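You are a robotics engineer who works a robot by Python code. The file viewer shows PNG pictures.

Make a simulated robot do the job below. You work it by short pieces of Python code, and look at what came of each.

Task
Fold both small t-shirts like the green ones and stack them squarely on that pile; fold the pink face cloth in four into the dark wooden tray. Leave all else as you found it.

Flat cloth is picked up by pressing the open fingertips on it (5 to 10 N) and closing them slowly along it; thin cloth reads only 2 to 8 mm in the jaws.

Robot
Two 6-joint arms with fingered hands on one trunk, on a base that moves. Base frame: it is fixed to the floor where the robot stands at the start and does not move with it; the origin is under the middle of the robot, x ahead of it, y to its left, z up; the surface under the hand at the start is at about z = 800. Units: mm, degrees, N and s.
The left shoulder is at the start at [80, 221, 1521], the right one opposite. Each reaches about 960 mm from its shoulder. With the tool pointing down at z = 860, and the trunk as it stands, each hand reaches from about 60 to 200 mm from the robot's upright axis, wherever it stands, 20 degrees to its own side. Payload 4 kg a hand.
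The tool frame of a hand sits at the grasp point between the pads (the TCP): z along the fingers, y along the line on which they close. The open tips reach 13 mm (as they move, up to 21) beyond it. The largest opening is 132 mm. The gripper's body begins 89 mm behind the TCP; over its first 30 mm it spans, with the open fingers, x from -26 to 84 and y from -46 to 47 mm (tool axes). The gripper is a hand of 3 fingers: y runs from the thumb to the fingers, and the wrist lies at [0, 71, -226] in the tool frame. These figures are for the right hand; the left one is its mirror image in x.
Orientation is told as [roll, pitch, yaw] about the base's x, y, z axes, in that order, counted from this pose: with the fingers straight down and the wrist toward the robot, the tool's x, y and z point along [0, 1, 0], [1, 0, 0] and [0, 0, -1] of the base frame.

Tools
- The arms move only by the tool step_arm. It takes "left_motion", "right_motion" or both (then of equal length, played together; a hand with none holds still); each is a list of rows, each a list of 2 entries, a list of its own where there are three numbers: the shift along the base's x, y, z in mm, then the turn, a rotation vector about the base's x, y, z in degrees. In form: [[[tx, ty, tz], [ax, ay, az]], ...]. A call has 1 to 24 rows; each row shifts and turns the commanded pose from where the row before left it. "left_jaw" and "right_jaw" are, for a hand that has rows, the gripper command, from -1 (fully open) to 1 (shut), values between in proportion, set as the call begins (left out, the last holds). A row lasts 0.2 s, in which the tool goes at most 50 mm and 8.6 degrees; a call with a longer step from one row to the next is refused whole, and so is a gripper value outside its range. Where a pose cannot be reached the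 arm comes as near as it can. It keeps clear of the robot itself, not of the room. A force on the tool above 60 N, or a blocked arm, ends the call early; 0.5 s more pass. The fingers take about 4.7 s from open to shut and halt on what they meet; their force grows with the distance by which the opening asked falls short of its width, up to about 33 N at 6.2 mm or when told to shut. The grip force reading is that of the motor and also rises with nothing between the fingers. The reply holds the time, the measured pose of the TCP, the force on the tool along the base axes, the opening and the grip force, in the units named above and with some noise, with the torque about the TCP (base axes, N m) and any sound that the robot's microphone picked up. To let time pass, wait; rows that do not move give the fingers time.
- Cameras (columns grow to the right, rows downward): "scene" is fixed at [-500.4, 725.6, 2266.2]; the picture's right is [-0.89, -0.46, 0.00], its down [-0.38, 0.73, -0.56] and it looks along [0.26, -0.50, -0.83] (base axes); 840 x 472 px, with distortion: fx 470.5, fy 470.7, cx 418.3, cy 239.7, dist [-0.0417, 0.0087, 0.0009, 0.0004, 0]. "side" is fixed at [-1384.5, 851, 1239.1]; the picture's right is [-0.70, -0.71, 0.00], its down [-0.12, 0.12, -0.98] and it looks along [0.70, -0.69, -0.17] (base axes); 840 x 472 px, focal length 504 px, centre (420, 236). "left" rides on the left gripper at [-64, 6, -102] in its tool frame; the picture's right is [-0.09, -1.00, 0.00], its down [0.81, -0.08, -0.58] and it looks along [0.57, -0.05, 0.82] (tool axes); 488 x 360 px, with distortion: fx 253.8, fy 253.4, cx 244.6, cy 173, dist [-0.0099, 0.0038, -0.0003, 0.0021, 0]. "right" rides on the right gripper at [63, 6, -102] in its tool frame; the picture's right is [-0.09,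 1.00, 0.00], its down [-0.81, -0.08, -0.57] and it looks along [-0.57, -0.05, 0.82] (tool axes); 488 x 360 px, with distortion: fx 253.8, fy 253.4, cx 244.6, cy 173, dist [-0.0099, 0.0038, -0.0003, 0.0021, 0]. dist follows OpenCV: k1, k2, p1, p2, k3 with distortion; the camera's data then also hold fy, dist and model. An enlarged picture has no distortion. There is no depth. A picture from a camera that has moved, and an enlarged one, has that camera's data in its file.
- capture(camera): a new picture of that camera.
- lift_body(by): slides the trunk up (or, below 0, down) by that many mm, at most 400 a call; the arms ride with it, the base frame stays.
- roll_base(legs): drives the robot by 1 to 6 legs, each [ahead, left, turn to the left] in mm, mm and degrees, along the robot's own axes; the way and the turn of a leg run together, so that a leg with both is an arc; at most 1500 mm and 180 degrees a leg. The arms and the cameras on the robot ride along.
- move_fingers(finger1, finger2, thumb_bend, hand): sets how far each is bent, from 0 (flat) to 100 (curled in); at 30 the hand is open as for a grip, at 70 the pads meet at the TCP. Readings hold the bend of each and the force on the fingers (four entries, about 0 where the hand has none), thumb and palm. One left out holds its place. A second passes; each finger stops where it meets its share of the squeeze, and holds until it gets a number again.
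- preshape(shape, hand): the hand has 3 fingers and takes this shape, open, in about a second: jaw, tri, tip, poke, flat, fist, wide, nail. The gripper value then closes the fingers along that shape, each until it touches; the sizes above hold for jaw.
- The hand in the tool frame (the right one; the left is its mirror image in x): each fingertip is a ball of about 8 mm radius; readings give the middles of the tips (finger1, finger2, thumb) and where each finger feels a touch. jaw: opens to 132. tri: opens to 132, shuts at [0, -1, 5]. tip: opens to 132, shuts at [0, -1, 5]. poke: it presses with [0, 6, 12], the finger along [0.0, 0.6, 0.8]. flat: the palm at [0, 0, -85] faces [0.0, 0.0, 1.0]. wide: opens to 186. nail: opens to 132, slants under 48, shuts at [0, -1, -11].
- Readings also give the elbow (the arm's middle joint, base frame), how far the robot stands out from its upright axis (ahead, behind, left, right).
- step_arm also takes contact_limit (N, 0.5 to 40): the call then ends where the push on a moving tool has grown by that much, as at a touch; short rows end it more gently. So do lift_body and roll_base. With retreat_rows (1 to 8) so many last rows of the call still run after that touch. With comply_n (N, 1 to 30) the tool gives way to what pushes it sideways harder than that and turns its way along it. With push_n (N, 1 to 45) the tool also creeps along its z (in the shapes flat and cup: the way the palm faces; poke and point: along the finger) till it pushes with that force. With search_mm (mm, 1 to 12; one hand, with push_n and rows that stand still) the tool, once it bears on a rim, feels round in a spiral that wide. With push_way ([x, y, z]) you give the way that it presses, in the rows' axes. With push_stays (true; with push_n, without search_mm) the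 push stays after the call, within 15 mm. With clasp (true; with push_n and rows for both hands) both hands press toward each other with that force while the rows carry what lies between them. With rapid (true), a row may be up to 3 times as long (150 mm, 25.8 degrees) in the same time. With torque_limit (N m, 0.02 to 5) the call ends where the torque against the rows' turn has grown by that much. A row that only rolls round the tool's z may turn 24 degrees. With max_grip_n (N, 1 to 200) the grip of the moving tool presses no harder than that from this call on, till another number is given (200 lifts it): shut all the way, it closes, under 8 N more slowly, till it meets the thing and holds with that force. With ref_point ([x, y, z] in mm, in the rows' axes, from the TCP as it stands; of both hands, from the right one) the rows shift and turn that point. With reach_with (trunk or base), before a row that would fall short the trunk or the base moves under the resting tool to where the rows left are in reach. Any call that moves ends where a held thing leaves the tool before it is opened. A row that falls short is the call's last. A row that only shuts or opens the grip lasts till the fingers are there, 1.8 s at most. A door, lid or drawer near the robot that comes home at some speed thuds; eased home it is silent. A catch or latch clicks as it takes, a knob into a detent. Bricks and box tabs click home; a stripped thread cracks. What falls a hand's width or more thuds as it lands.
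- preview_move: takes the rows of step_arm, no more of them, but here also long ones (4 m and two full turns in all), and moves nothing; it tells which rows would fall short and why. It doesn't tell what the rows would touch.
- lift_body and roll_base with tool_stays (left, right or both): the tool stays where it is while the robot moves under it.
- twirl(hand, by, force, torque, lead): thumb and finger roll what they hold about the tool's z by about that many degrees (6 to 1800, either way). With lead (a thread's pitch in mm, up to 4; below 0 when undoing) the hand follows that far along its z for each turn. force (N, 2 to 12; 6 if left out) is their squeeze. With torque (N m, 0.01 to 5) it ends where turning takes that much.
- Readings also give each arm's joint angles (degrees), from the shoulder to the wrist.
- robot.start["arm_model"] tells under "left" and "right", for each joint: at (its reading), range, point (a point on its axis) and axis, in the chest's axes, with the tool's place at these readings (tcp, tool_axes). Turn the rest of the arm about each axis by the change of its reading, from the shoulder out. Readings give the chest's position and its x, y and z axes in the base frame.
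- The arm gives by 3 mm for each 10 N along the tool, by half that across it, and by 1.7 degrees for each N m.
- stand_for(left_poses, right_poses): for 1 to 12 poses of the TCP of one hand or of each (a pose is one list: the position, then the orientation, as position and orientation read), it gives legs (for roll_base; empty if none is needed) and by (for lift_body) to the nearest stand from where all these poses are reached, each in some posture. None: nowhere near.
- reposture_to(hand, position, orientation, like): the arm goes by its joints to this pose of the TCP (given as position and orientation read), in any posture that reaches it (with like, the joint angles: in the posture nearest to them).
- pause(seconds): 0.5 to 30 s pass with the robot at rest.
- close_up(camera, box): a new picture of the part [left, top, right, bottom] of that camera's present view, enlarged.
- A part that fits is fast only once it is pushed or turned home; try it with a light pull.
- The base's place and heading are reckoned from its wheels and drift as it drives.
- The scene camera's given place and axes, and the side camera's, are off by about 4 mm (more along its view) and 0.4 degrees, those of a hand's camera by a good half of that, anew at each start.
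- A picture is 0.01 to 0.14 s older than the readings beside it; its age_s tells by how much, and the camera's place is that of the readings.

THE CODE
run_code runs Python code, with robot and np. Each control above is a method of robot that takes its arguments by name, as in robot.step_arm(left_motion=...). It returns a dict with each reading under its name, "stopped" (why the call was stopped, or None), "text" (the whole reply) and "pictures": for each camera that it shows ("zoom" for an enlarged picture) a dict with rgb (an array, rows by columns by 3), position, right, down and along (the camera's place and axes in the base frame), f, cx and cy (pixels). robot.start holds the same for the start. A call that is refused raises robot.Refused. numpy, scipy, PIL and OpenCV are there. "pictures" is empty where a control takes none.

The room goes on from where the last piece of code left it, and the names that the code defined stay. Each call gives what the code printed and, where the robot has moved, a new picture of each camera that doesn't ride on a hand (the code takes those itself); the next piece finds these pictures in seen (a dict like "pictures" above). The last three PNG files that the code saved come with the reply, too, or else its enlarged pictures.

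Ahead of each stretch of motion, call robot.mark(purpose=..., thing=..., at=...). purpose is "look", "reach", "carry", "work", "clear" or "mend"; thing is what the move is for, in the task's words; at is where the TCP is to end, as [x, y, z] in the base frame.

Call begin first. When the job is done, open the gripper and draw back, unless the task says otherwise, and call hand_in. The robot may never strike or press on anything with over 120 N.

Request:
begin()

```text
The code runs in /workdir/runs/start0.
time_s: 0.0
left_position: [727.6, 221.2, 989.6]
left_orientation: [0.3, -28.4, -0.2]
left_force: [0.0, 0.0, 0.0]
left_wrist_torque: [0.0, 0.0, 0.0]
left_opening: 131.8
left_grip_force: 0.1
left_shape: jaw
left_bend: [30.0, 30.0, 30.0]
left_finger forces: [0.0, 0.0, 0.0, 0.0, 0.0, 0.0]
left_fingertips: [[-11.6, 74.6, 5.4], [12.0, 73.7, 4.5], [-0.1, -74.5, 3.4]]
left_joint angles: [-0.1, 36.6, 0.0, 56.7, -0.3, -104.7, 0.1]
left_elbow: [334.0, 220.0, 1243.0]
right_position: [630.2, -69.6, 965.4]
right_orientation: [0.0, 0.1, 0.1]
right_force: [0.0, 0.0, 0.0]
right_wrist_torque: [0.0, 0.0, 0.0]
right_opening: 131.8
right_grip_force: 0.1
right_shape: jaw
right_bend: [30.0, 30.0, 30.0]
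right_finger forces: [0.0, 0.0, 0.1, 0.0, 0.0, 0.1]
right_fingertips: [[11.8, 74.0, 4.9], [-11.5, 74.2, 4.8], [-0.3, -75.0, 4.0]]
right_joint angles: [-13.7, 49.5, 0.0, 27.9, 9.7, -116.0, 14.9]
right_elbow: [381.0, -147.0, 1306.0]
trunk travel left (down, up): [-773.0, 67.0]
robot x, y, heading: [-2.0, 0.1, 0.0]
stands out: [810.0, 290.0, 290.0, 310.0]
chest position: [5.7, 0.7, 1520.6]
chest axes: [[1.0, 0.0, -0.0038], [0.0, 1.0, -0.0004], [0.0038, 0.0004, 1.0]]
at 0 s; pictures: scene, side
```

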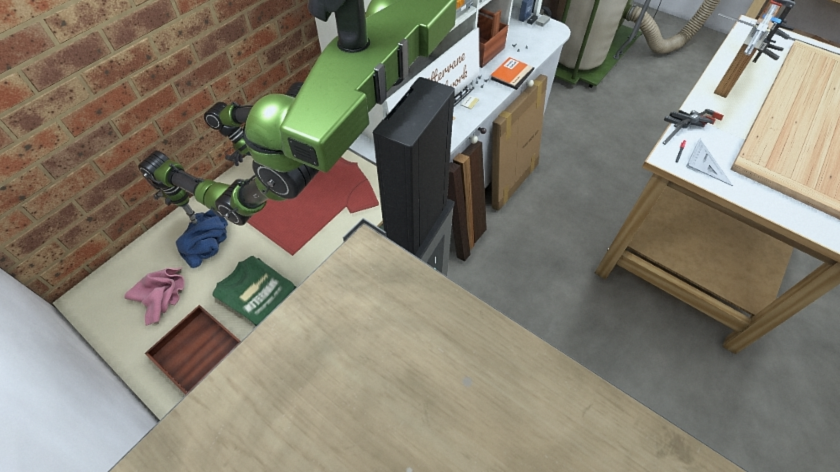

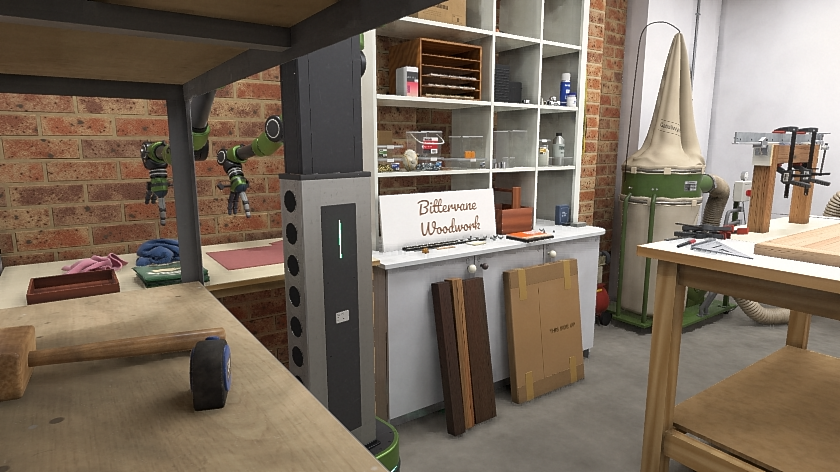

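```python
from PIL import Image
import cv2, json
print(robot.start.keys())
def save(p,name,scale=1):
    im=Image.fromarray(p['rgb'])
    if scale!=1: im=im.resize((int(im.width*scale),int(im.height*scale)),Image.LANCZOS)
    im.save(name)
r=robot.close_up(camera='scene',box=[40,140,400,420])
z0=r['pictures']['zoom']; save(z0,'z0.png')
print({k:v for k,v in z0.items() if k!='rgb'}, z0['rgb'].shape)
L0=robot.capture(camera='left')['pictures']['left']; save(L0,'L0.png',2)
R0=robot.capture(camera='right')['pictures']['right']; save(R0,'R0.png',2)
print({k:v for k,v in L0.items() if k!='rgb'})
print({k:v for k,v in R0.items() if k!='rgb'})
print(robot.start['arm_model'])
```

```text
dict_keys(['stopped', 'text', 'time_s', 'left_position', 'left_orientation', 'left_force', 'left_wrist_torque', 'left_opening', 'left_grip_force', 'left_shape', 'left_bend', 'left_finger forces', 'left_fingertips', 'left_joint angles', 'left_elbow', 'right_position', 'right_orientation', 'right_force', 'right_wrist_torque', 'right_opening', 'right_grip_force', 'right_shape', 'right_bend', 'right_finger forces', 'right_fingertips', 'right_joint angles', 'right_elbow', 'trunk travel left (down, up)', 'robot x, y, heading', 'stands out', 'chest position', 'chest axes', 'pictures', 'arm_model'])
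{'position': array([-500.4,  725.6, 2266.2]), 'right': array([-0.8876, -0.4606,  0.    ]), 'down': array([-0.3812,  0.7345, -0.5613]), 'along': array([ 0.2586, -0.4982, -0.8276]), 'f': 775.4, 'cx': 728.4, 'cy': 169.3, 'age_s': 0.102} (475, 840, 3)
{'position': array([ 684.6,  157.8, 1081.8]), 'right': array([-0.8761, -0.0904, -0.4734]), 'down': array([-0.3405,  0.8113,  0.4752]), 'along': array([ 0.3412,  0.5776, -0.7416]), 'f': 253.8, 'cx': 244.6, 'cy': 173.0, 'fy': 253.4, 'dist': array([-0.0099,  0.0038, -0.0003,  0.0021,  0.    ]), 'model': 'radial', 'age_s': 0.104}
{'position': array([ 635.5,   -5.5, 1066.1]), 'right': array([ 0.9959, -0.0908, -0.0023]), 'down': array([-0.0731, -0.8157,  0.5738]), 'along': array([-0.0539, -0.5713, -0.8191]), 'f': 253.8, 'cx': 244.6, 'cy': 173.0, 'fy': 253.4, 'dist': array([-0.0099,  0.0038, -0.0003,  0.0021,  0.    ]), 'model': 'radial', 'age_s': 0.083}
{'left': {'at': [-0.12, 36.65, 0.0, 56.67, -0.28, -104.71, 0.1], 'range': [[-107.0, 107.0], [-66.0, 124.0], [0.0, 0.0], [2.0, 147.0], [-164.0, 164.0], [-115.0, 115.0], [-172.0, 172.0]], 'point': [[73.9, 220.1, 104.1], [74.3, 220.2, 0.5], [141.8, 220.1, -89.5], [329.6, 219.7, -276.7], [441.2, 219.5, -307.9], [673.3, 219.0, -293.5], [659.7, 219.4, -362.2]], 'axis': [[-0.0038, -0.0004, 1.0], [-0.0021, -1.0, -0.0005], [0.0, 0.0, 0.0], [-0.0021, -1.0, -0.0005], [-0.9981, 0.0021, -0.0616], [-0.0018, -1.0, -0.0053], [0.1938, -0.0055, 0.981]], 'slides': [False, False, False, False, False, False, False], 'tcp': [720.1, 220.3, -525.3], 'tool_axes': [[0.0, 1.0, 0.0056], [0.8761, -0.0027, 0.4822], [0.4822, 0.0049, -0.8761]]}, 'right': {'at': [-13.73, 49.45, 0.0, 27.85, 9.74, -116.04, 14.85], 'range': [[-107.0, 107.0], [-66.0, 124.0], [0.0, 0.0], [2.0, 147.0], [-164.0, 164.0], [-115.0, 115.0], [-172.0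, 172.0]], 'point': [[73.9, -221.6, 103.9], [74.3, -221.5, 0.3], [157.6, -201.2, -72.5], [375.9, -147.9, -213.4], [471.7, -124.5, -274.1], [692.3, -70.6, -324.4], [647.6, -70.6, -378.3]], 'axis': [[0.0038, 0.0004, -1.0], [0.2374, -0.9714, 0.0005], [0.0, 0.0, 0.0], [0.2374, -0.9714, 0.0005], [0.9485, 0.2317, -0.216], [0.1985, -0.9662, -0.1647], [-0.6382, 0.0001, -0.7699]], 'slides': [False, False, False, False, False, False, False], 'tcp': [623.0, -70.5, -550.4], 'tool_axes': [[-0.0012, 1.0, 0.0012], [1.0, 0.0012, 0.006], [0.006, 0.0012, -1.0]]}}
at 0 s; pictures: z0.png, L0.png, R0.png
```

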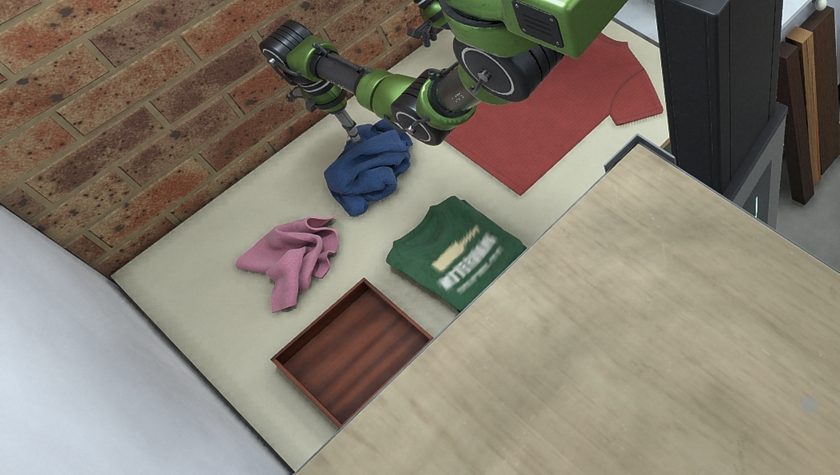

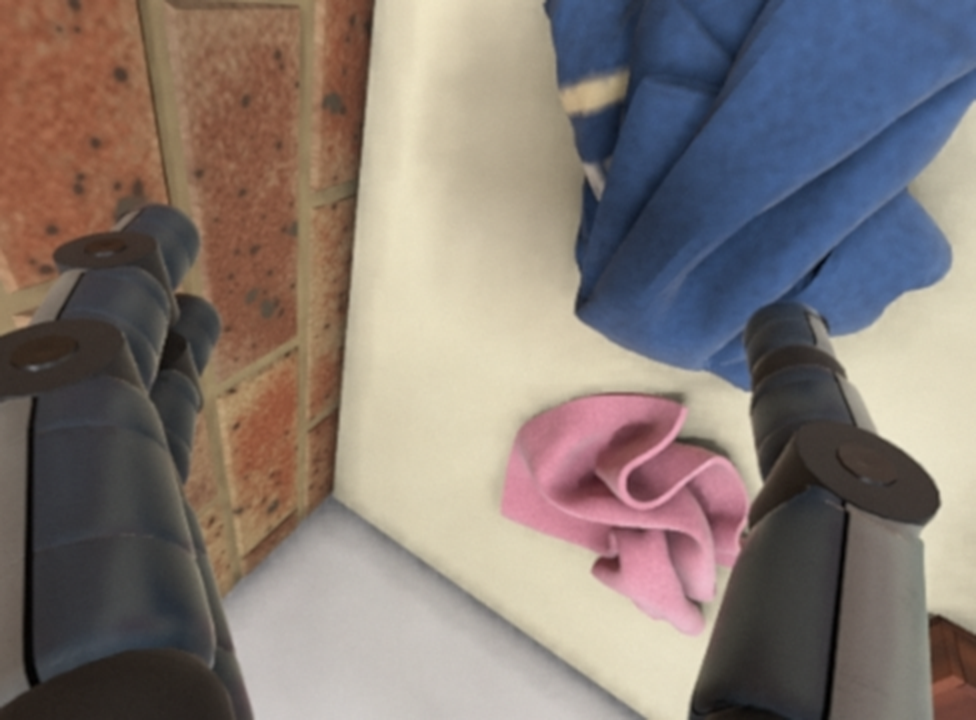

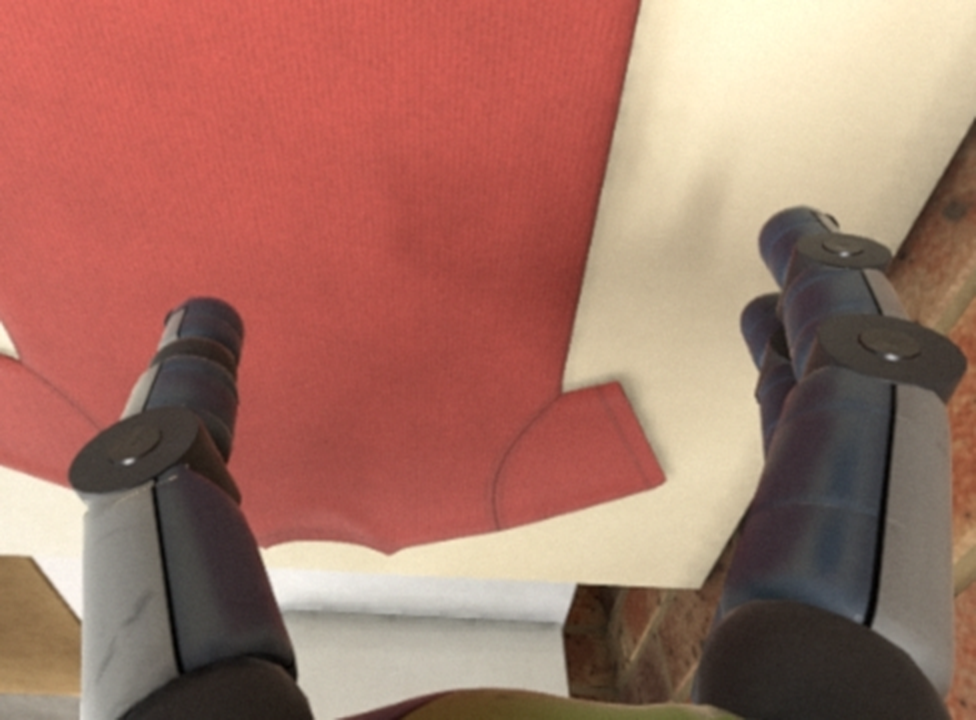

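```python
from PIL import ImageDraw
from scipy.spatial.transform import Rotation as Rot
def proj(p,P):
    P=np.asarray(P,float)
    d=P-p['position']
    x=d@p['right'];y=d@p['down'];z=d@p['along']
    z=np.where(z<1,np.nan,z)
    x=x/z;y=y/z
    if 'dist' in p and p['dist'] is not None:
        k1,k2,p1,p2,k3=p['dist'];r2=x*x+y*y
        s=1+k1*r2+k2*r2*r2+k3*r2**3
        x,y=x*s+2*p1*x*y+p2*(r2+2*x*x), y*s+p1*(r2+2*y*y)+2*p2*x*y
    return np.stack([p['cx']+p['f']*x,p['cy']+p.get('fy',p['f'])*y],-1)
def ray(p,u,v):
    x=(u-p['cx'])/p['f'];y=(v-p['cy'])/p.get('fy',p['f'])
    if 'dist' in p and p['dist'] is not None:
        K=np.array([[p['f'],0,p['cx']],[0,p.get('fy',p['f']),p['cy']],[0,0,1]])
        x,y=cv2.undistortPoints(np.array([[[u,v]]],float),K,np.array(p['dist']))[0,0]
    d=x*p['right']+y*p['down']+p['along']
    return d/np.linalg.norm(d)
def back(p,u,v,z=800):
    d=ray(p,u,v);t=(z-p['position'][2])/d[2]
    return p['position']+t*d
def tri(obs):
    A=np.zeros((3,3));b=np.zeros(3)
    for p,u,v in obs:
        d=ray(p,u,v);M=np.eye(3)-np.outer(d,d);A+=M;b+=M@p['position']
    X=np.linalg.solve(A,b)
    return X,[np.round(proj(p,X)-[u,v],1) for p,u,v in obs]
def ortho(p,xr=(200,1000),yr=(-600,950),z=800,s=1.0,grid=100,name=None):
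    # up = +x, left = +y
    xs=np.arange(xr[1],xr[0],-1/s);ys=np.arange(yr[1],yr[0],-1/s)
    X,Y=np.meshgrid(xs,ys,indexing='ij')
    uv=proj(p,np.stack([X,Y,np.full_like(X,z)],-1))
    uv=np.nan_to_num(uv,nan=-10).astype(np.float32)
    im=cv2.remap(p['rgb'],uv[...,0],uv[...,1],cv2.INTER_CUBIC)
    im=Image.fromarray(im)
    if grid:
        d=ImageDraw.Draw(im,'RGBA')
        for x in range(int(np.ceil(xr[0]/grid))*grid,xr[1]+1,grid):
            r=(xr[1]-x)*s; d.line([(0,r),(im.width,r)],fill=(0,255,255,90)); d.text((2,r+1),str(x),fill=(255,255,0,255))
        for y in range(int(np.ceil(yr[0]/grid))*grid,yr[1]+1,grid):
            c=(yr[1]-y)*s; d.line([(c,0),(c,im.height)],fill=(0,255,255,90)); d.text((c+2,2),str(y),fill=(255,255,0,255))
    if name: im.save(name)
    return im
ortho(z0,name='o0.png',s=0.9)
r=robot.close_up(camera='side',box=[0,200,320,330]); zs=r['pictures']['zoom']; save(zs,'zs.png',1.5)
r=robot.close_up(camera='scene',box=[190,240,330,340]); zg=r['pictures']['zoom']; ortho(zg,xr=(250,650),yr=(50,500),z=825,s=2,grid=50,name='og.png')
```

```text
at 0 s; pictures: o0.png, zs.png, og.png
```

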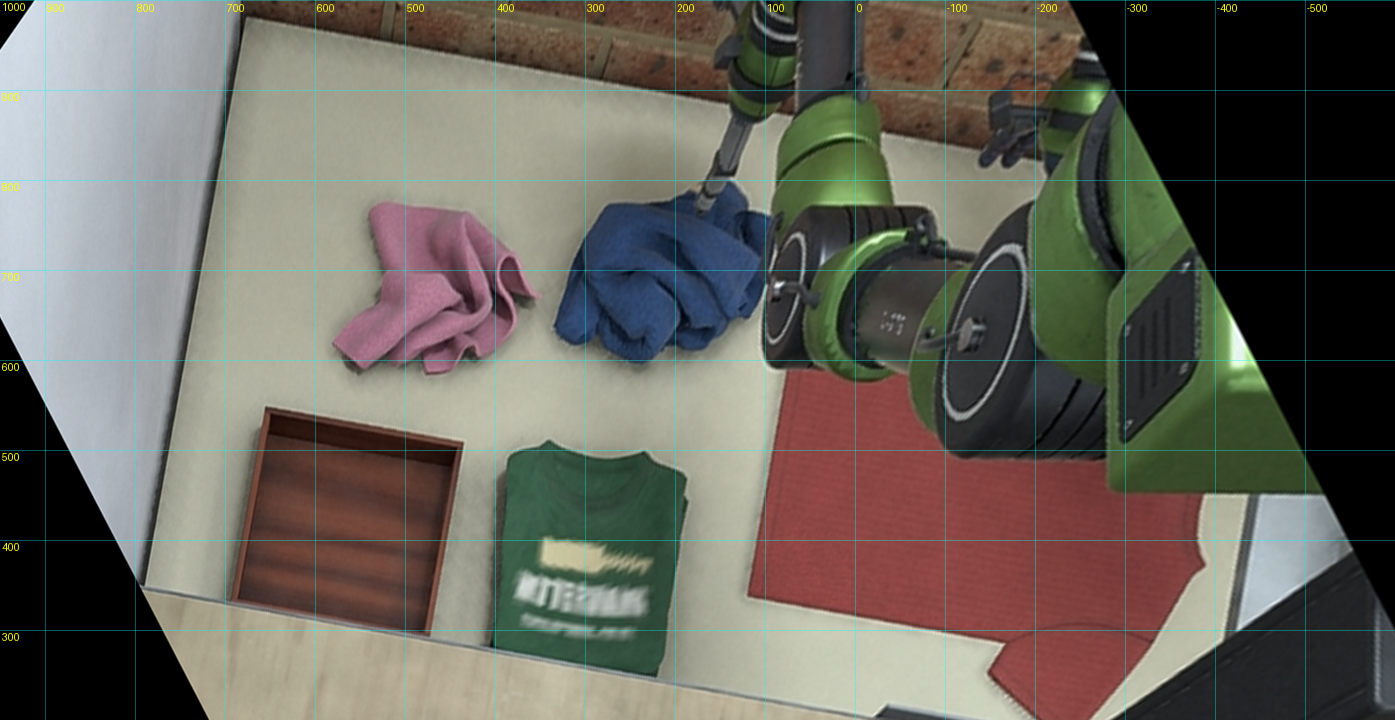

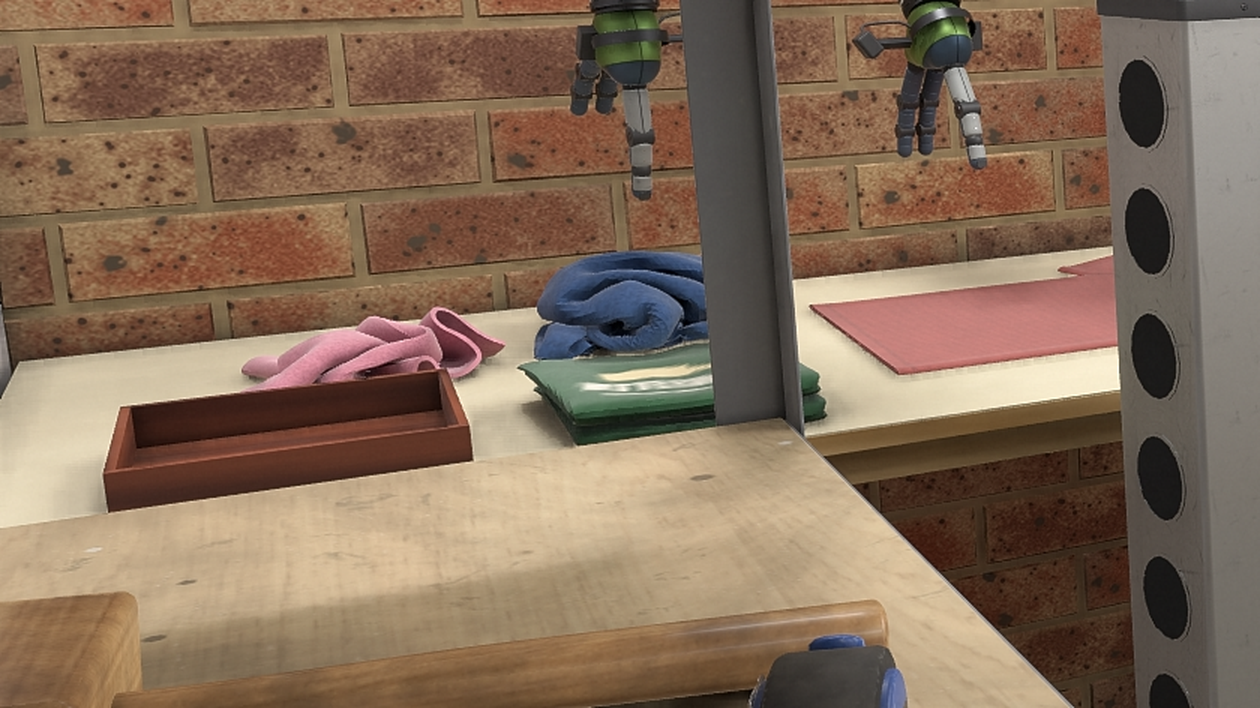

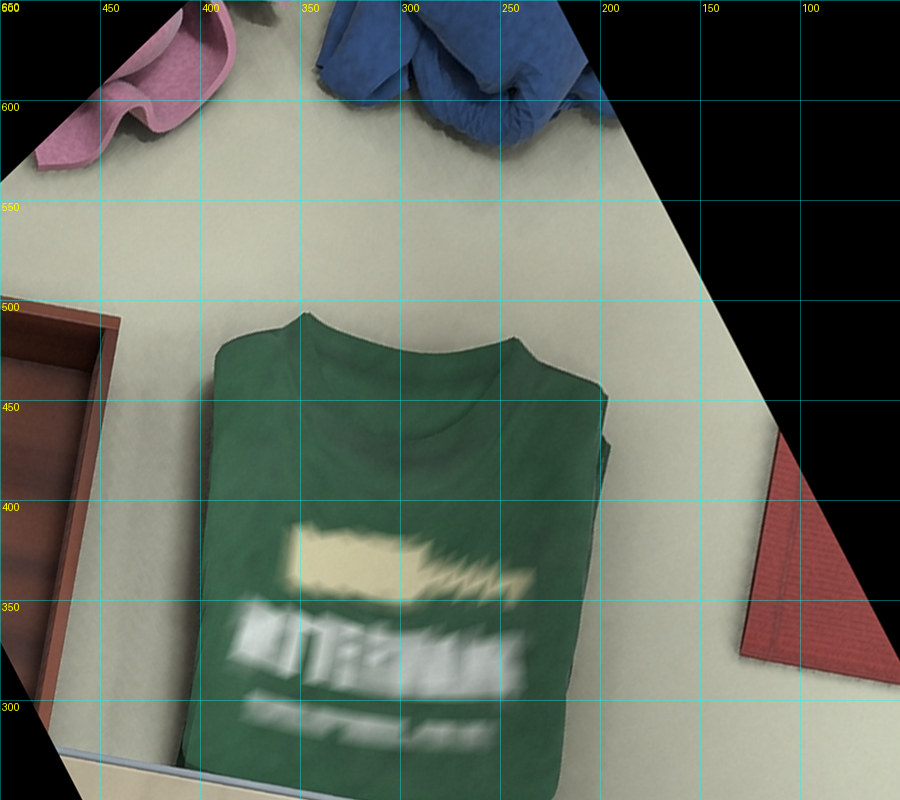

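```python
ortho(R0,xr=(100,1000),yr=(-650,250),s=1,name='oR.png')
ortho(L0,xr=(300,1100),yr=(0,900),s=1,z=800,name='oL.png')
r=robot.close_up(camera='side',box=[180,200,420,330]); zs2=r['pictures']['zoom']; save(zs2,'zs2.png',1.5)
```

```text
at 0 s; pictures: oR.png, oL.png, zs2.png
```

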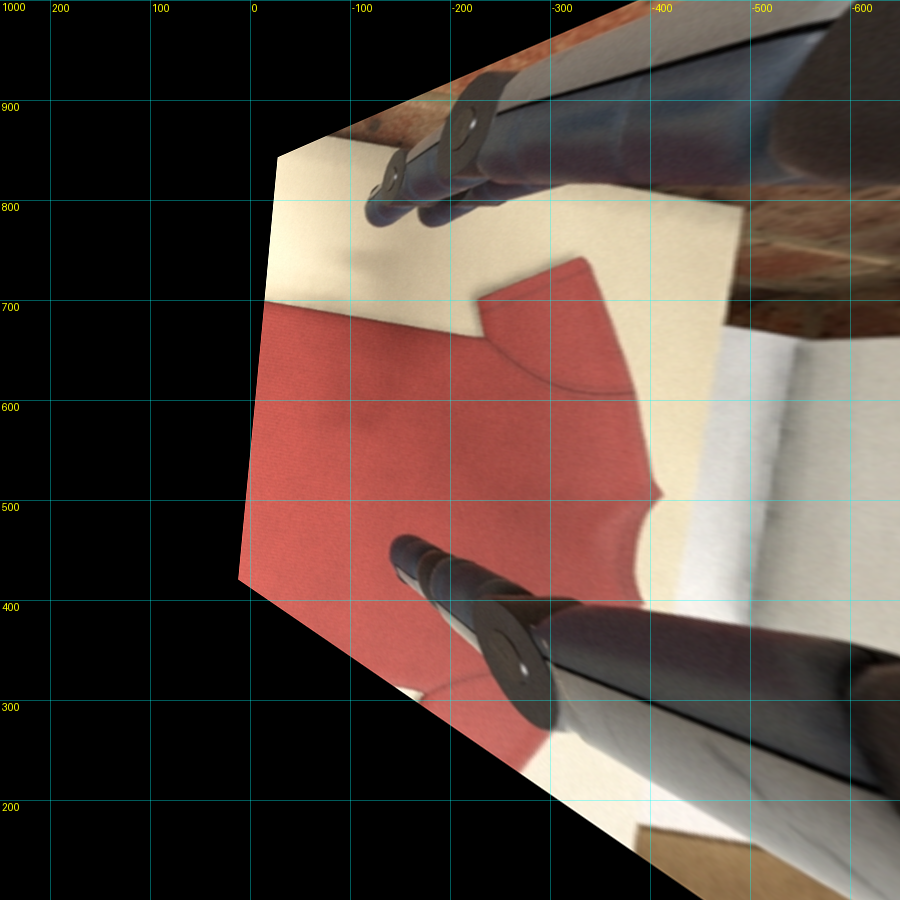

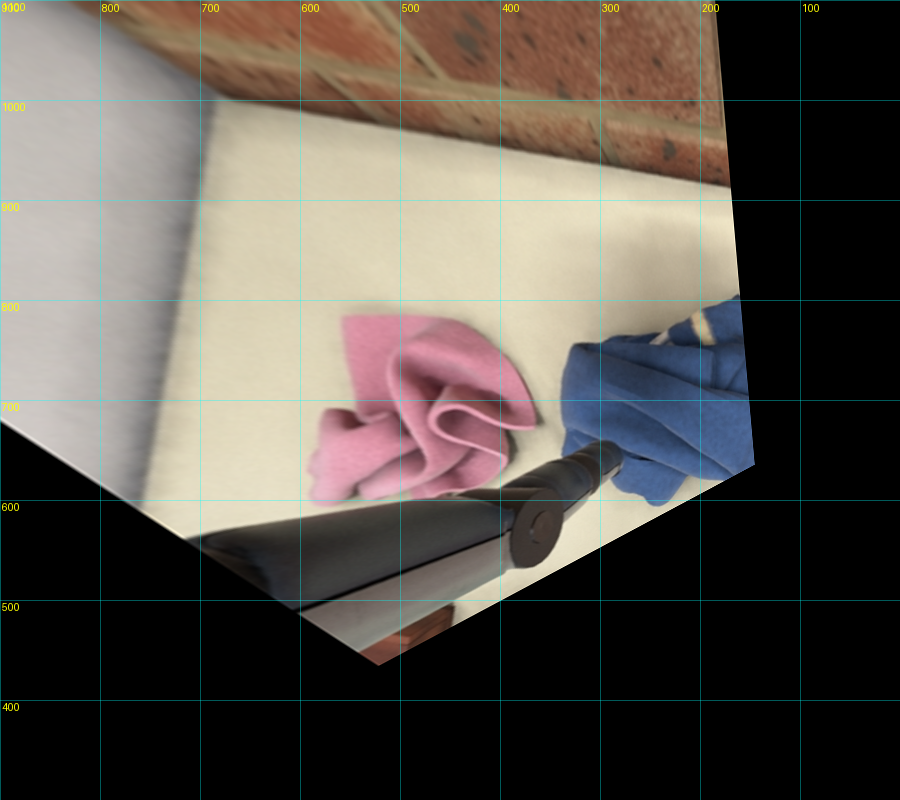

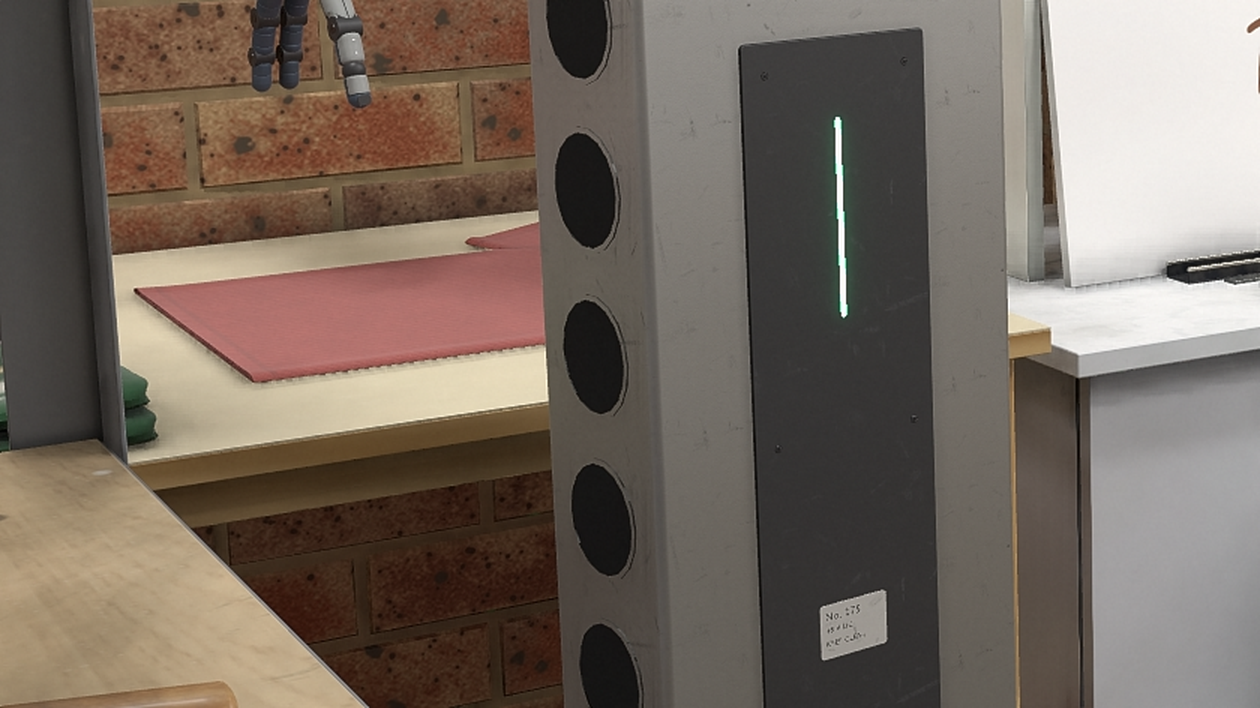

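```python
from scipy.optimize import least_squares
AM=robot.start['arm_model']
R00=np.array([[0,1,0],[1,0,0],[0,0,-1.]]).T
def ori2R(o): return Rot.from_euler('xyz',o,degrees=True).as_matrix()@R00
def R2ori(R): return Rot.from_matrix(R@R00.T).as_euler('xyz',degrees=True)
def rv(a,deg):
    a=np.asarray(a,float);a=a/np.linalg.norm(a);t=np.radians(deg)
    K=np.array([[0,-a[2],a[1]],[a[2],0,-a[0]],[-a[1],a[0],0]])
    return np.eye(3)+np.sin(t)*K+(1-np.cos(t))*K@K
IDX=[0,1,3,4,5,6]
def fk(h,q,full=False):
    m=AM[h];R=np.eye(3);t=np.zeros(3);pts=[];axs=[]
    for i in IDX:
        p=np.array(m['point'][i]);a=np.array(m['axis'][i])
        pts.append(R@p+t);axs.append(R@a)
        Ri=rv(a,q[i]-m['at'][i]);ti=p-Ri@p
        t=R@ti+t;R=R@Ri
    P=R@np.array(m['tcp'])+t;RR=R@np.array(m['tool_axes']).T
    return (P,RR,np.array(pts),np.array(axs)) if full else (P,RR)
def ik(h,P,R,q0,it=60):
    q=np.array(q0,float);rg=np.array(AM[h]['range'])
    for k in range(it):
        p,r,pts,axs=fk(h,q,True)
        e=np.r_[P-p,300*Rot.from_matrix(R@r.T).as_rotvec()]
        if np.linalg.norm(e)<0.5: break
        J=np.vstack([np.cross(axs,p-pts).T,300*axs.T])
        dq=np.degrees(np.linalg.solve(J.T@J+100*np.eye(6),J.T@e))
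        s=np.abs(dq).max()
        if s>20:dq*=20/s
        q[IDX]+=dq;q=np.clip(q,rg[:,0],rg[:,1])
    marg=np.minimum(q-rg[:,0],rg[:,1]-q)[IDX]
    return q,np.linalg.norm(e),marg
st=robot.start
for h in ['left','right']:
    p,r=fk(h,st[h+'_joint angles']);C=np.array(st['chest axes']).T
    print(h,C@p+st['chest position'],R2ori(C@r))
    print(np.round(np.array(AM[h]['tool_axes'])@np.array(AM[h]['axis'][6]),3), np.round(np.array(AM[h]['tool_axes'])@(np.array(AM[h]['point'][5])-AM[h]['tcp'])))
import time
t0=time.time()
seeds=[[0,30,0,60,a,b,c] for a in(-90,0,90) for b in(-60,60) for c in (-100,100)]
def ikall(h,P,R,seeds=seeds):
    out=[]
    for s in seeds:
        q,e,m=ik(h,P,R,s,40)
        if e<1.5 and not any(np.abs(q-o[0]).max()<5 for o in out): out.append((q,m.min()))
    return out
for cz in (1520,1420,1320):
  print('chest',cz)
  for yaw in (0,45,90,135,180,-135,-90,-45):
    s=''
    for x in (250,350,450,550,650,750):
        o=ikall('right',np.array([x-5,-200,810-cz]),ori2R([0,0,yaw]),seeds[:6:1]+seeds[8:10])
        s+=' %5s'%('-' if not o else int(max(a[1] for a in o)))
    print(yaw,s)
print(time.time()-t0)
```

```text
left [723.5142796  221.09686012 992.12623617] [  0.3619251  -28.59994814  -0.1534539 ]
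[-0.     0.643 -0.766] [  -0.   71. -226.]
right [627.63098322 -70.32264762 968.52209852] [ 0.00750553 -0.27109731  0.0025235 ]
[-0.    -0.643  0.766] [   0.   71. -226.]
chest 1520
0      -     -     0     -     -     -
45      3     3     6    20     -     -
90     19    22    25    32     -     -
135     33    46    54    58    25     -
180     15     2     -     -     -     -
-135     30    44    57    57    28     -
-90     27    27    29    35     -     -
-45      7     6     8    20     -     -
chest 1420
0      -     -     -     -     -     -
45      -     -     -     -     -     -
90      7     9    12    17    27     -
135     23    31    41    43    50     -
180      9     0     -     -     -     -
-135     22    30    42    46    49     -
-90     15    15    16    20    29     -
-45      -     -     -     -     -     -
chest 1320
0      -     -     -     -     -     -
45      -     -     -     -     -     -
90      -     -     0     4    12     -
135      6    15    26    30    36    45
180      4     -     -     -     -     -
-135      5    14    27    32    38    46
-90      2     2     3     7    15     -
-45      -     -     -     -     -     -
6.426324844360352
at 0 s; pictures: none, as the robot has not moved
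```

```python
S0=robot.start['pictures']['scene'];D0=robot.start['pictures']['side']
# rack post
for z in (1400,1500,1600,1700,1800):
    P=back(S0,363,222,z);print(z,P.round(),proj(D0,P).round(), proj(D0,[P[0],P[1],1000]).round())
def tipsW(r,h):
    return np.array(r[h+'_position'])+np.array(r[h+'_fingertips'])@ori2R(r[h+'_orientation']).T
for h in ('left','right'):
    T=tipsW(st,h);print(h,T.round(1));print(' side zs',(proj(zs,T)*1.5).round(1));print(' scene z0',proj(z0,T).round(1))
print('L0 tips',(proj(L0,tipsW(st,'left'))*2).round(1));print('R0 tips',(proj(R0,tipsW(st,'right'))*2).round(1))
za=robot.close_up(camera='scene',box=[240,140,400,260])['pictures']['zoom'];save(za,'za.png',1.5)
zb=robot.close_up(camera='side',box=[120,170,270,300])['pictures']['zoom'];save(zb,'zb.png',1.5)
zc=robot.close_up(camera='right',box=[90,200,260,320])['pictures']['zoom'];save(zc,'zc.png',1.5)
```

```text
1400 [ -95.  219. 1400.] [247.  85.] [255. 236.]
1500 [-142.  277. 1500.] [230.  38.] [243. 240.]
1600 [-189.  336. 1600.] [211. -16.] [229. 246.]
1700 [-235.  394. 1700.] [189. -79.] [213. 252.]
1800 [-282.  453. 1800.] [ 162. -154.] [195. 259.]
left [[ 795.8  209.4 1020.3]
 [ 794.6  233.  1020.8]
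 [ 663.7  221.3  951.2]]
 side zs [[600.5 108.9]
 [575.5 110.3]
 [638.3 191.4]]
 scene z0 [[292.5  86.2]
 [284.4  94. ]
 [349.8 133.4]]
right [[704.2 -57.7 960.4]
 [704.4 -81.  960.5]
 [555.2 -70.  961.5]]
 side zs [[900.2 151.9]
 [921.  149.8]
 [974.3 163.1]]
 scene z0 [[420.2  38.1]
 [426.8  31.5]
 [475.5  56.5]]
L0 tips [[165.1 233.8]
 [192.6 324.2]
 [788.2 332.3]]
R0 tips [[819.8 242. ]
 [794.7 329.5]
 [195.5 340. ]]
at 0 s; pictures: za.png, zb.png, zc.png
```

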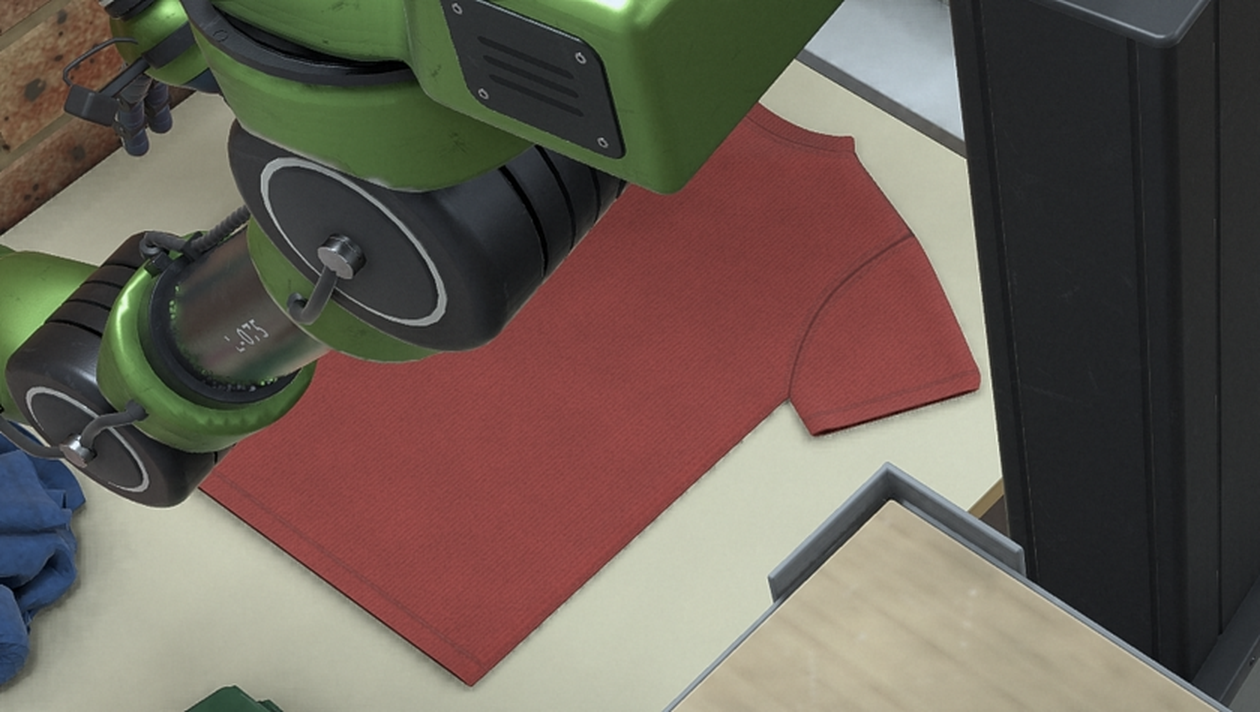

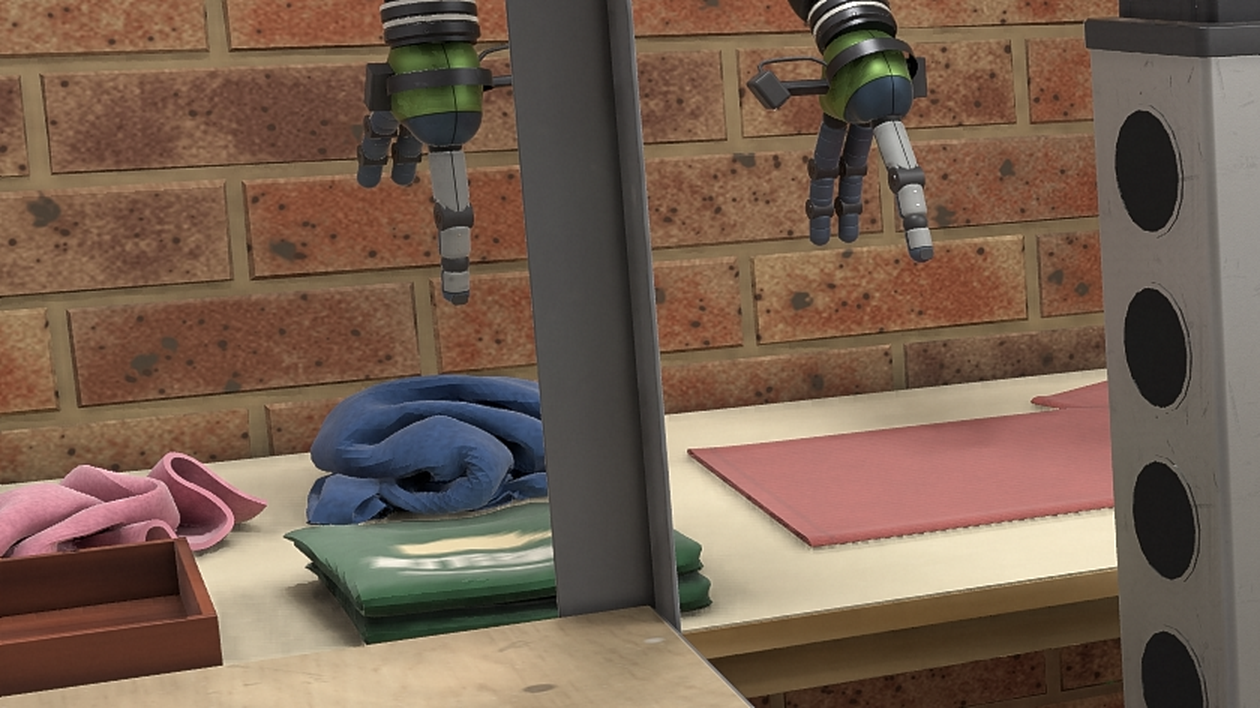

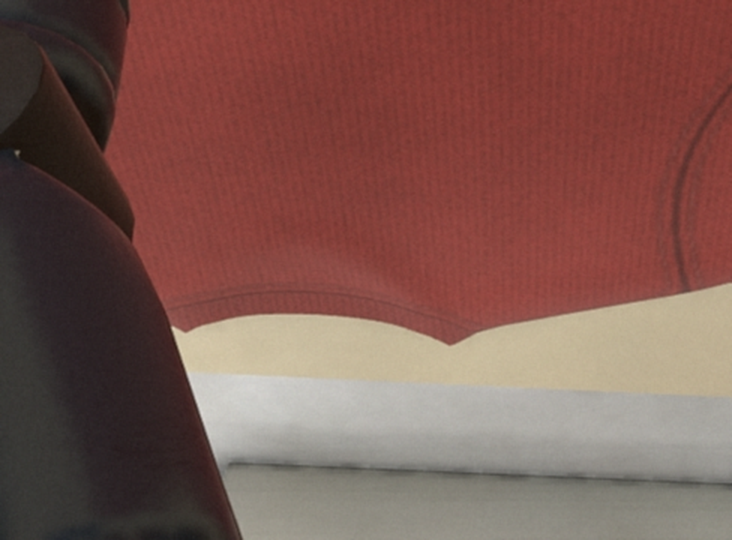

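```python
TL=tipsW(st,'left');TR=tipsW(st,'right')
camof={'za':'scene','z0':'scene','zb':'side','zs':'side','zs2':'side','R0':'right','zc':'right','L0':'left'}
pics={'za':(za,1.5),'z0':(z0,1),'zb':(zb,1.5),'zs':(zs,1.5),'zs2':(zs2,1.5),'R0':(R0,2),'zc':(zc,1.5),'L0':(L0,2)}
fixed=[('zb',456,293,TL[2]),('zb',367,175,TL[1]),('zb',403,173,TL[0]),('zb',819,235,TR[0]),('zb',848,231,TR[1]),('zb',921,251,TR[2]),('za',136,145,TR[0]),('za',160,123,TR[1])]
free={'hemN':(4,[('za',470,686),('zb',813,546)]),'pitN':(4,[('za',790,398),('R0',20,359)]),'colN':(4,[('za',853,137),('zc',186,332)]),
'slF':(4,[('zb',1031,401),('R0',618,381)]),'tBL':(0,[('z0',110,277),('zs',20,361),('L0',334,496)]),'pink':(None,[('z0',233,264),('L0',503,512),('zs',241,371)]),
'tr1':(None,[('z0',362,278),('zs',442,369)]),'tr2':(None,[('z0',270,359),('zs',120,407)]),'pink2':(None,[('z0',335,218),('L0',685,405),('zs',505,344)])}
def adj(p,c):
    q=dict(p);R=Rot.from_rotvec(np.radians(c[3:])).as_matrix()
    q['position']=p['position']+c[:3]
    for k in('right','down','along'):q[k]=R@p[k]
    return q
cams=['scene','side','left','right']
x0=[0.]*24+[800.]
for k,(dz,ob) in free.items():
    x0+=list(tri([(pics[n][0],u/pics[n][1],v/pics[n][1]) for n,u,v in ob])[0])
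def res(x):
    C={c:x[6*i:6*i+6] for i,c in enumerate(cams)};r=[]
    for c in cams:
        s=1 if c in('scene','side') else 0.6
        r+=list(C[c][:3]/(4*s))+list(C[c][3:]/(0.4*s))
    def e(n,u,v,P):
        p,s=pics[n];q=adj(p,C[camof[n]]);return list((proj(q,P)-[(u+.5)/s-.5,(v+.5)/s-.5])/(p['f']*(0.001 if camof[n] in('scene','side') else 0.003)))
    for n,u,v,P in fixed:r+=e(n,u,v,P)
    for i,(k,(dz,ob)) in enumerate(free.items()):
        P=x[25+3*i:28+3*i]
        for n,u,v in ob:r+=e(n,u,v,P)
        if dz is not None:r.append((P[2]-x[24]-dz)/1.5)
    return np.array(r)
sol=least_squares(res,np.array(x0));x=sol.x
print('cost',sol.cost,'zt',x[24]);CAL={c:x[6*i:6*i+6] for i,c in enumerate(cams)}
for c in cams:print(c,CAL[c].round(2))
for i,k in enumerate(free):print(k,x[25+3*i:28+3*i].round(1))
print(res(x).round(1))
```

```text
cost 14.155932934389645 zt 798.3300711728034
scene [ 0.89  0.09  0.95 -0.39 -0.33  0.41]
side [ 1.94 -0.68  0.99  0.16  0.04  0.07]
left [ 0.7  -0.61 -0.45 -0.09  0.01 -0.12]
right [-0.38 -0.46  2.28 -0.14  0.15  0.04]
hemN [355.5 112.4 802. ]
pitN [ 304.3 -176.2  801.7]
colN [ 394.4 -400.4  802. ]
slF [ 700.2 -227.6  803.1]
tBL [1000.8  678.6  798.8]
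pink [782.  539.7 807.7]
tr1 [500.1 441.9 839. ]
tr2 [534.6 655.4 839.5]
pink2 [674.5 352.1 814.6]
[ 0.2  0.   0.2 -1.  -0.8  1.   0.5 -0.2  0.2  0.4  0.1  0.2  0.3 -0.3
 -0.2 -0.4  0.1 -0.5 -0.2 -0.2  1.  -0.6  0.6  0.2  0.  -1.3  0.7  0.8
  0.2  0.8 -0.3 -0.4 -0.4  0.  -0.1 -0.6  0.   0.1 -0.2 -0.4  0.3 -0.1
 -0.3 -0.2 -0.2 -0.3 -0.2 -0.2  0.1 -0.4 -0.2  0.3 -0.   0.4 -0.2  0.3
  0.7  0.1 -0.1  0.5 -0.2 -0.8 -0.3  0.6  0.5  0.1  0.3  1.1  2.  -1.
 -0.6  0.2 -1.7 -0.1  0.1  0.1 -0.  -0.3  0.4  0.5 -0.  -0.3 -1.6  0.4
  0.2 -0.8  1.2]
at 0 s; pictures: none, as the robot has not moved
```

```python
TH=-10.0;ZT=799.
RT=rv([0,0,1],TH)
def T2B(p): return RT@np.asarray(p,float)
def B2T(p): return RT.T@np.asarray(p,float)
def cal(p,cam):
    if cam in('scene','side'): return adj(p,CAL[cam])
    return p
def orthoT(p,ur=(130,900),vr=(-400,900),z=802,s=1.0,grid=50,name=None):
    xs=np.arange(ur[1],ur[0],-1/s);ys=np.arange(vr[1],vr[0],-1/s)
    X,Y=np.meshgrid(xs,ys,indexing='ij')
    uv=proj(p,np.stack([X,Y,np.full_like(X,z)],-1)@RT.T)
    uv=np.nan_to_num(uv,nan=-10).astype(np.float32)
    im=Image.fromarray(cv2.remap(p['rgb'],uv[...,0],uv[...,1],cv2.INTER_CUBIC))
    if grid:
        d=ImageDraw.Draw(im,'RGBA')
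        for x in range(int(np.ceil(ur[0]/grid))*grid,int(ur[1])+1,grid):
            r=(ur[1]-x)*s; d.line([(0,r),(im.width,r)],fill=(0,255,255,90 if x%100==0 else 40)); d.text((2,r+1),str(x),fill=(255,255,0,255),stroke_width=1,stroke_fill=(0,0,0))
        for y in range(int(np.ceil(vr[0]/grid))*grid,int(vr[1])+1,grid):
            c=(vr[1]-y)*s; d.line([(c,0),(c,im.height)],fill=(0,255,255,90 if y%100==0 else 40)); d.text((c+2,2),str(y),fill=(255,255,0,255),stroke_width=1,stroke_fill=(0,0,0))
    if name: im.save(name)
    return im
def bT(p,u,v,z=802,s=1): return B2T(back(p,(u+.5)/s-.5,(v+.5)/s-.5,z)).round(1)
zaC=cal(za,'scene');zbC=cal(zb,'side');R0C=adj(R0,CAL['right']);zsC=cal(zs,'side');z0C=cal(z0,'scene');zgC=cal(zg,'scene')
for n,u,v in [('hemN',470,686),('hem mid',198,487),('pitN',790,398),('slN low',813,436),('slN top',980,386),('shN',917,237),('colN',853,137)]: print(n,bT(zaC,u,v,802,1.5))
for n,u,v in [('pitF',563,392),('slF low',618,381),('slF top',666,481),('shF',499,529),('colF',389,554),('colN',267,547),('side F',639,0)]: print(n,bT(R0C,u,v,802,2))
print('table BR',bT(R0C,703,587,799,2))
print('hemF',bT(zbC,688,451,803,1.5),'front edge',bT(zbC,682,632,799,1.5),bT(zbC,1117,567,799,1.5),bT(zaC,1002,478,799,1.5),'FR corner',bT(cal(zs2,'side'),1051,327,799,1.5))
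print('tBL',B2T([1000.8,678.6,799]),'tray',B2T([500.1,441.9,839]),B2T([534.6,655.4,839.5]), bT(zsC,471,424,839,1.5),bT(zsC,104,473,839,1.5))
orthoT(z0C,name='o0.png')
orthoT(zgC,ur=(150,480),vr=(220,520),z=835,s=2.5,name='og.png')
zg2=robot.close_up(camera='side',box=[120,250,220,300])['pictures']['zoom'];save(zg2,'zg2.png',1.5)
```

```text
hemN [330.8 173.  802. ]
hem mid [587.6 174.5 802. ]
pitN [ 329.4 -120.4  802. ]
slN low [ 295.1 -105.9  802. ]
slN top [ 234.7 -207.   802. ]
shN [ 357.5 -282.2  802. ]
colN [ 458.3 -326.5  802. ]
pitF [ 694.3 -116.3  802. ]
slF low [ 729.5 -103.5  802. ]
slF top [ 790.3 -200.   802. ]
shF [ 665.2 -274.   802. ]
colF [ 569.3 -320.6  802. ]
colN [ 459.8 -320.5  802. ]
side F [689.8 106.3 802. ]
table BR [ 872.1 -352.9  799. ]
hemF [688.8 175.6 803. ] front edge [168.4 286.6 799. ] [171.3  23.  799. ] [ 173.9 -158.2  799. ] FR corner [ 174.9 -364.7  799. ]
tBL [867.75794585 842.0776374  799.        ] tray [415.76722757 522.02799971 839.        ] [412.66920912 738.2753171  839.5       ] [199.5 516.1 839. ] [197.5 737.  839. ]
at 0 s; pictures: o0.png, og.png, zg2.png
```

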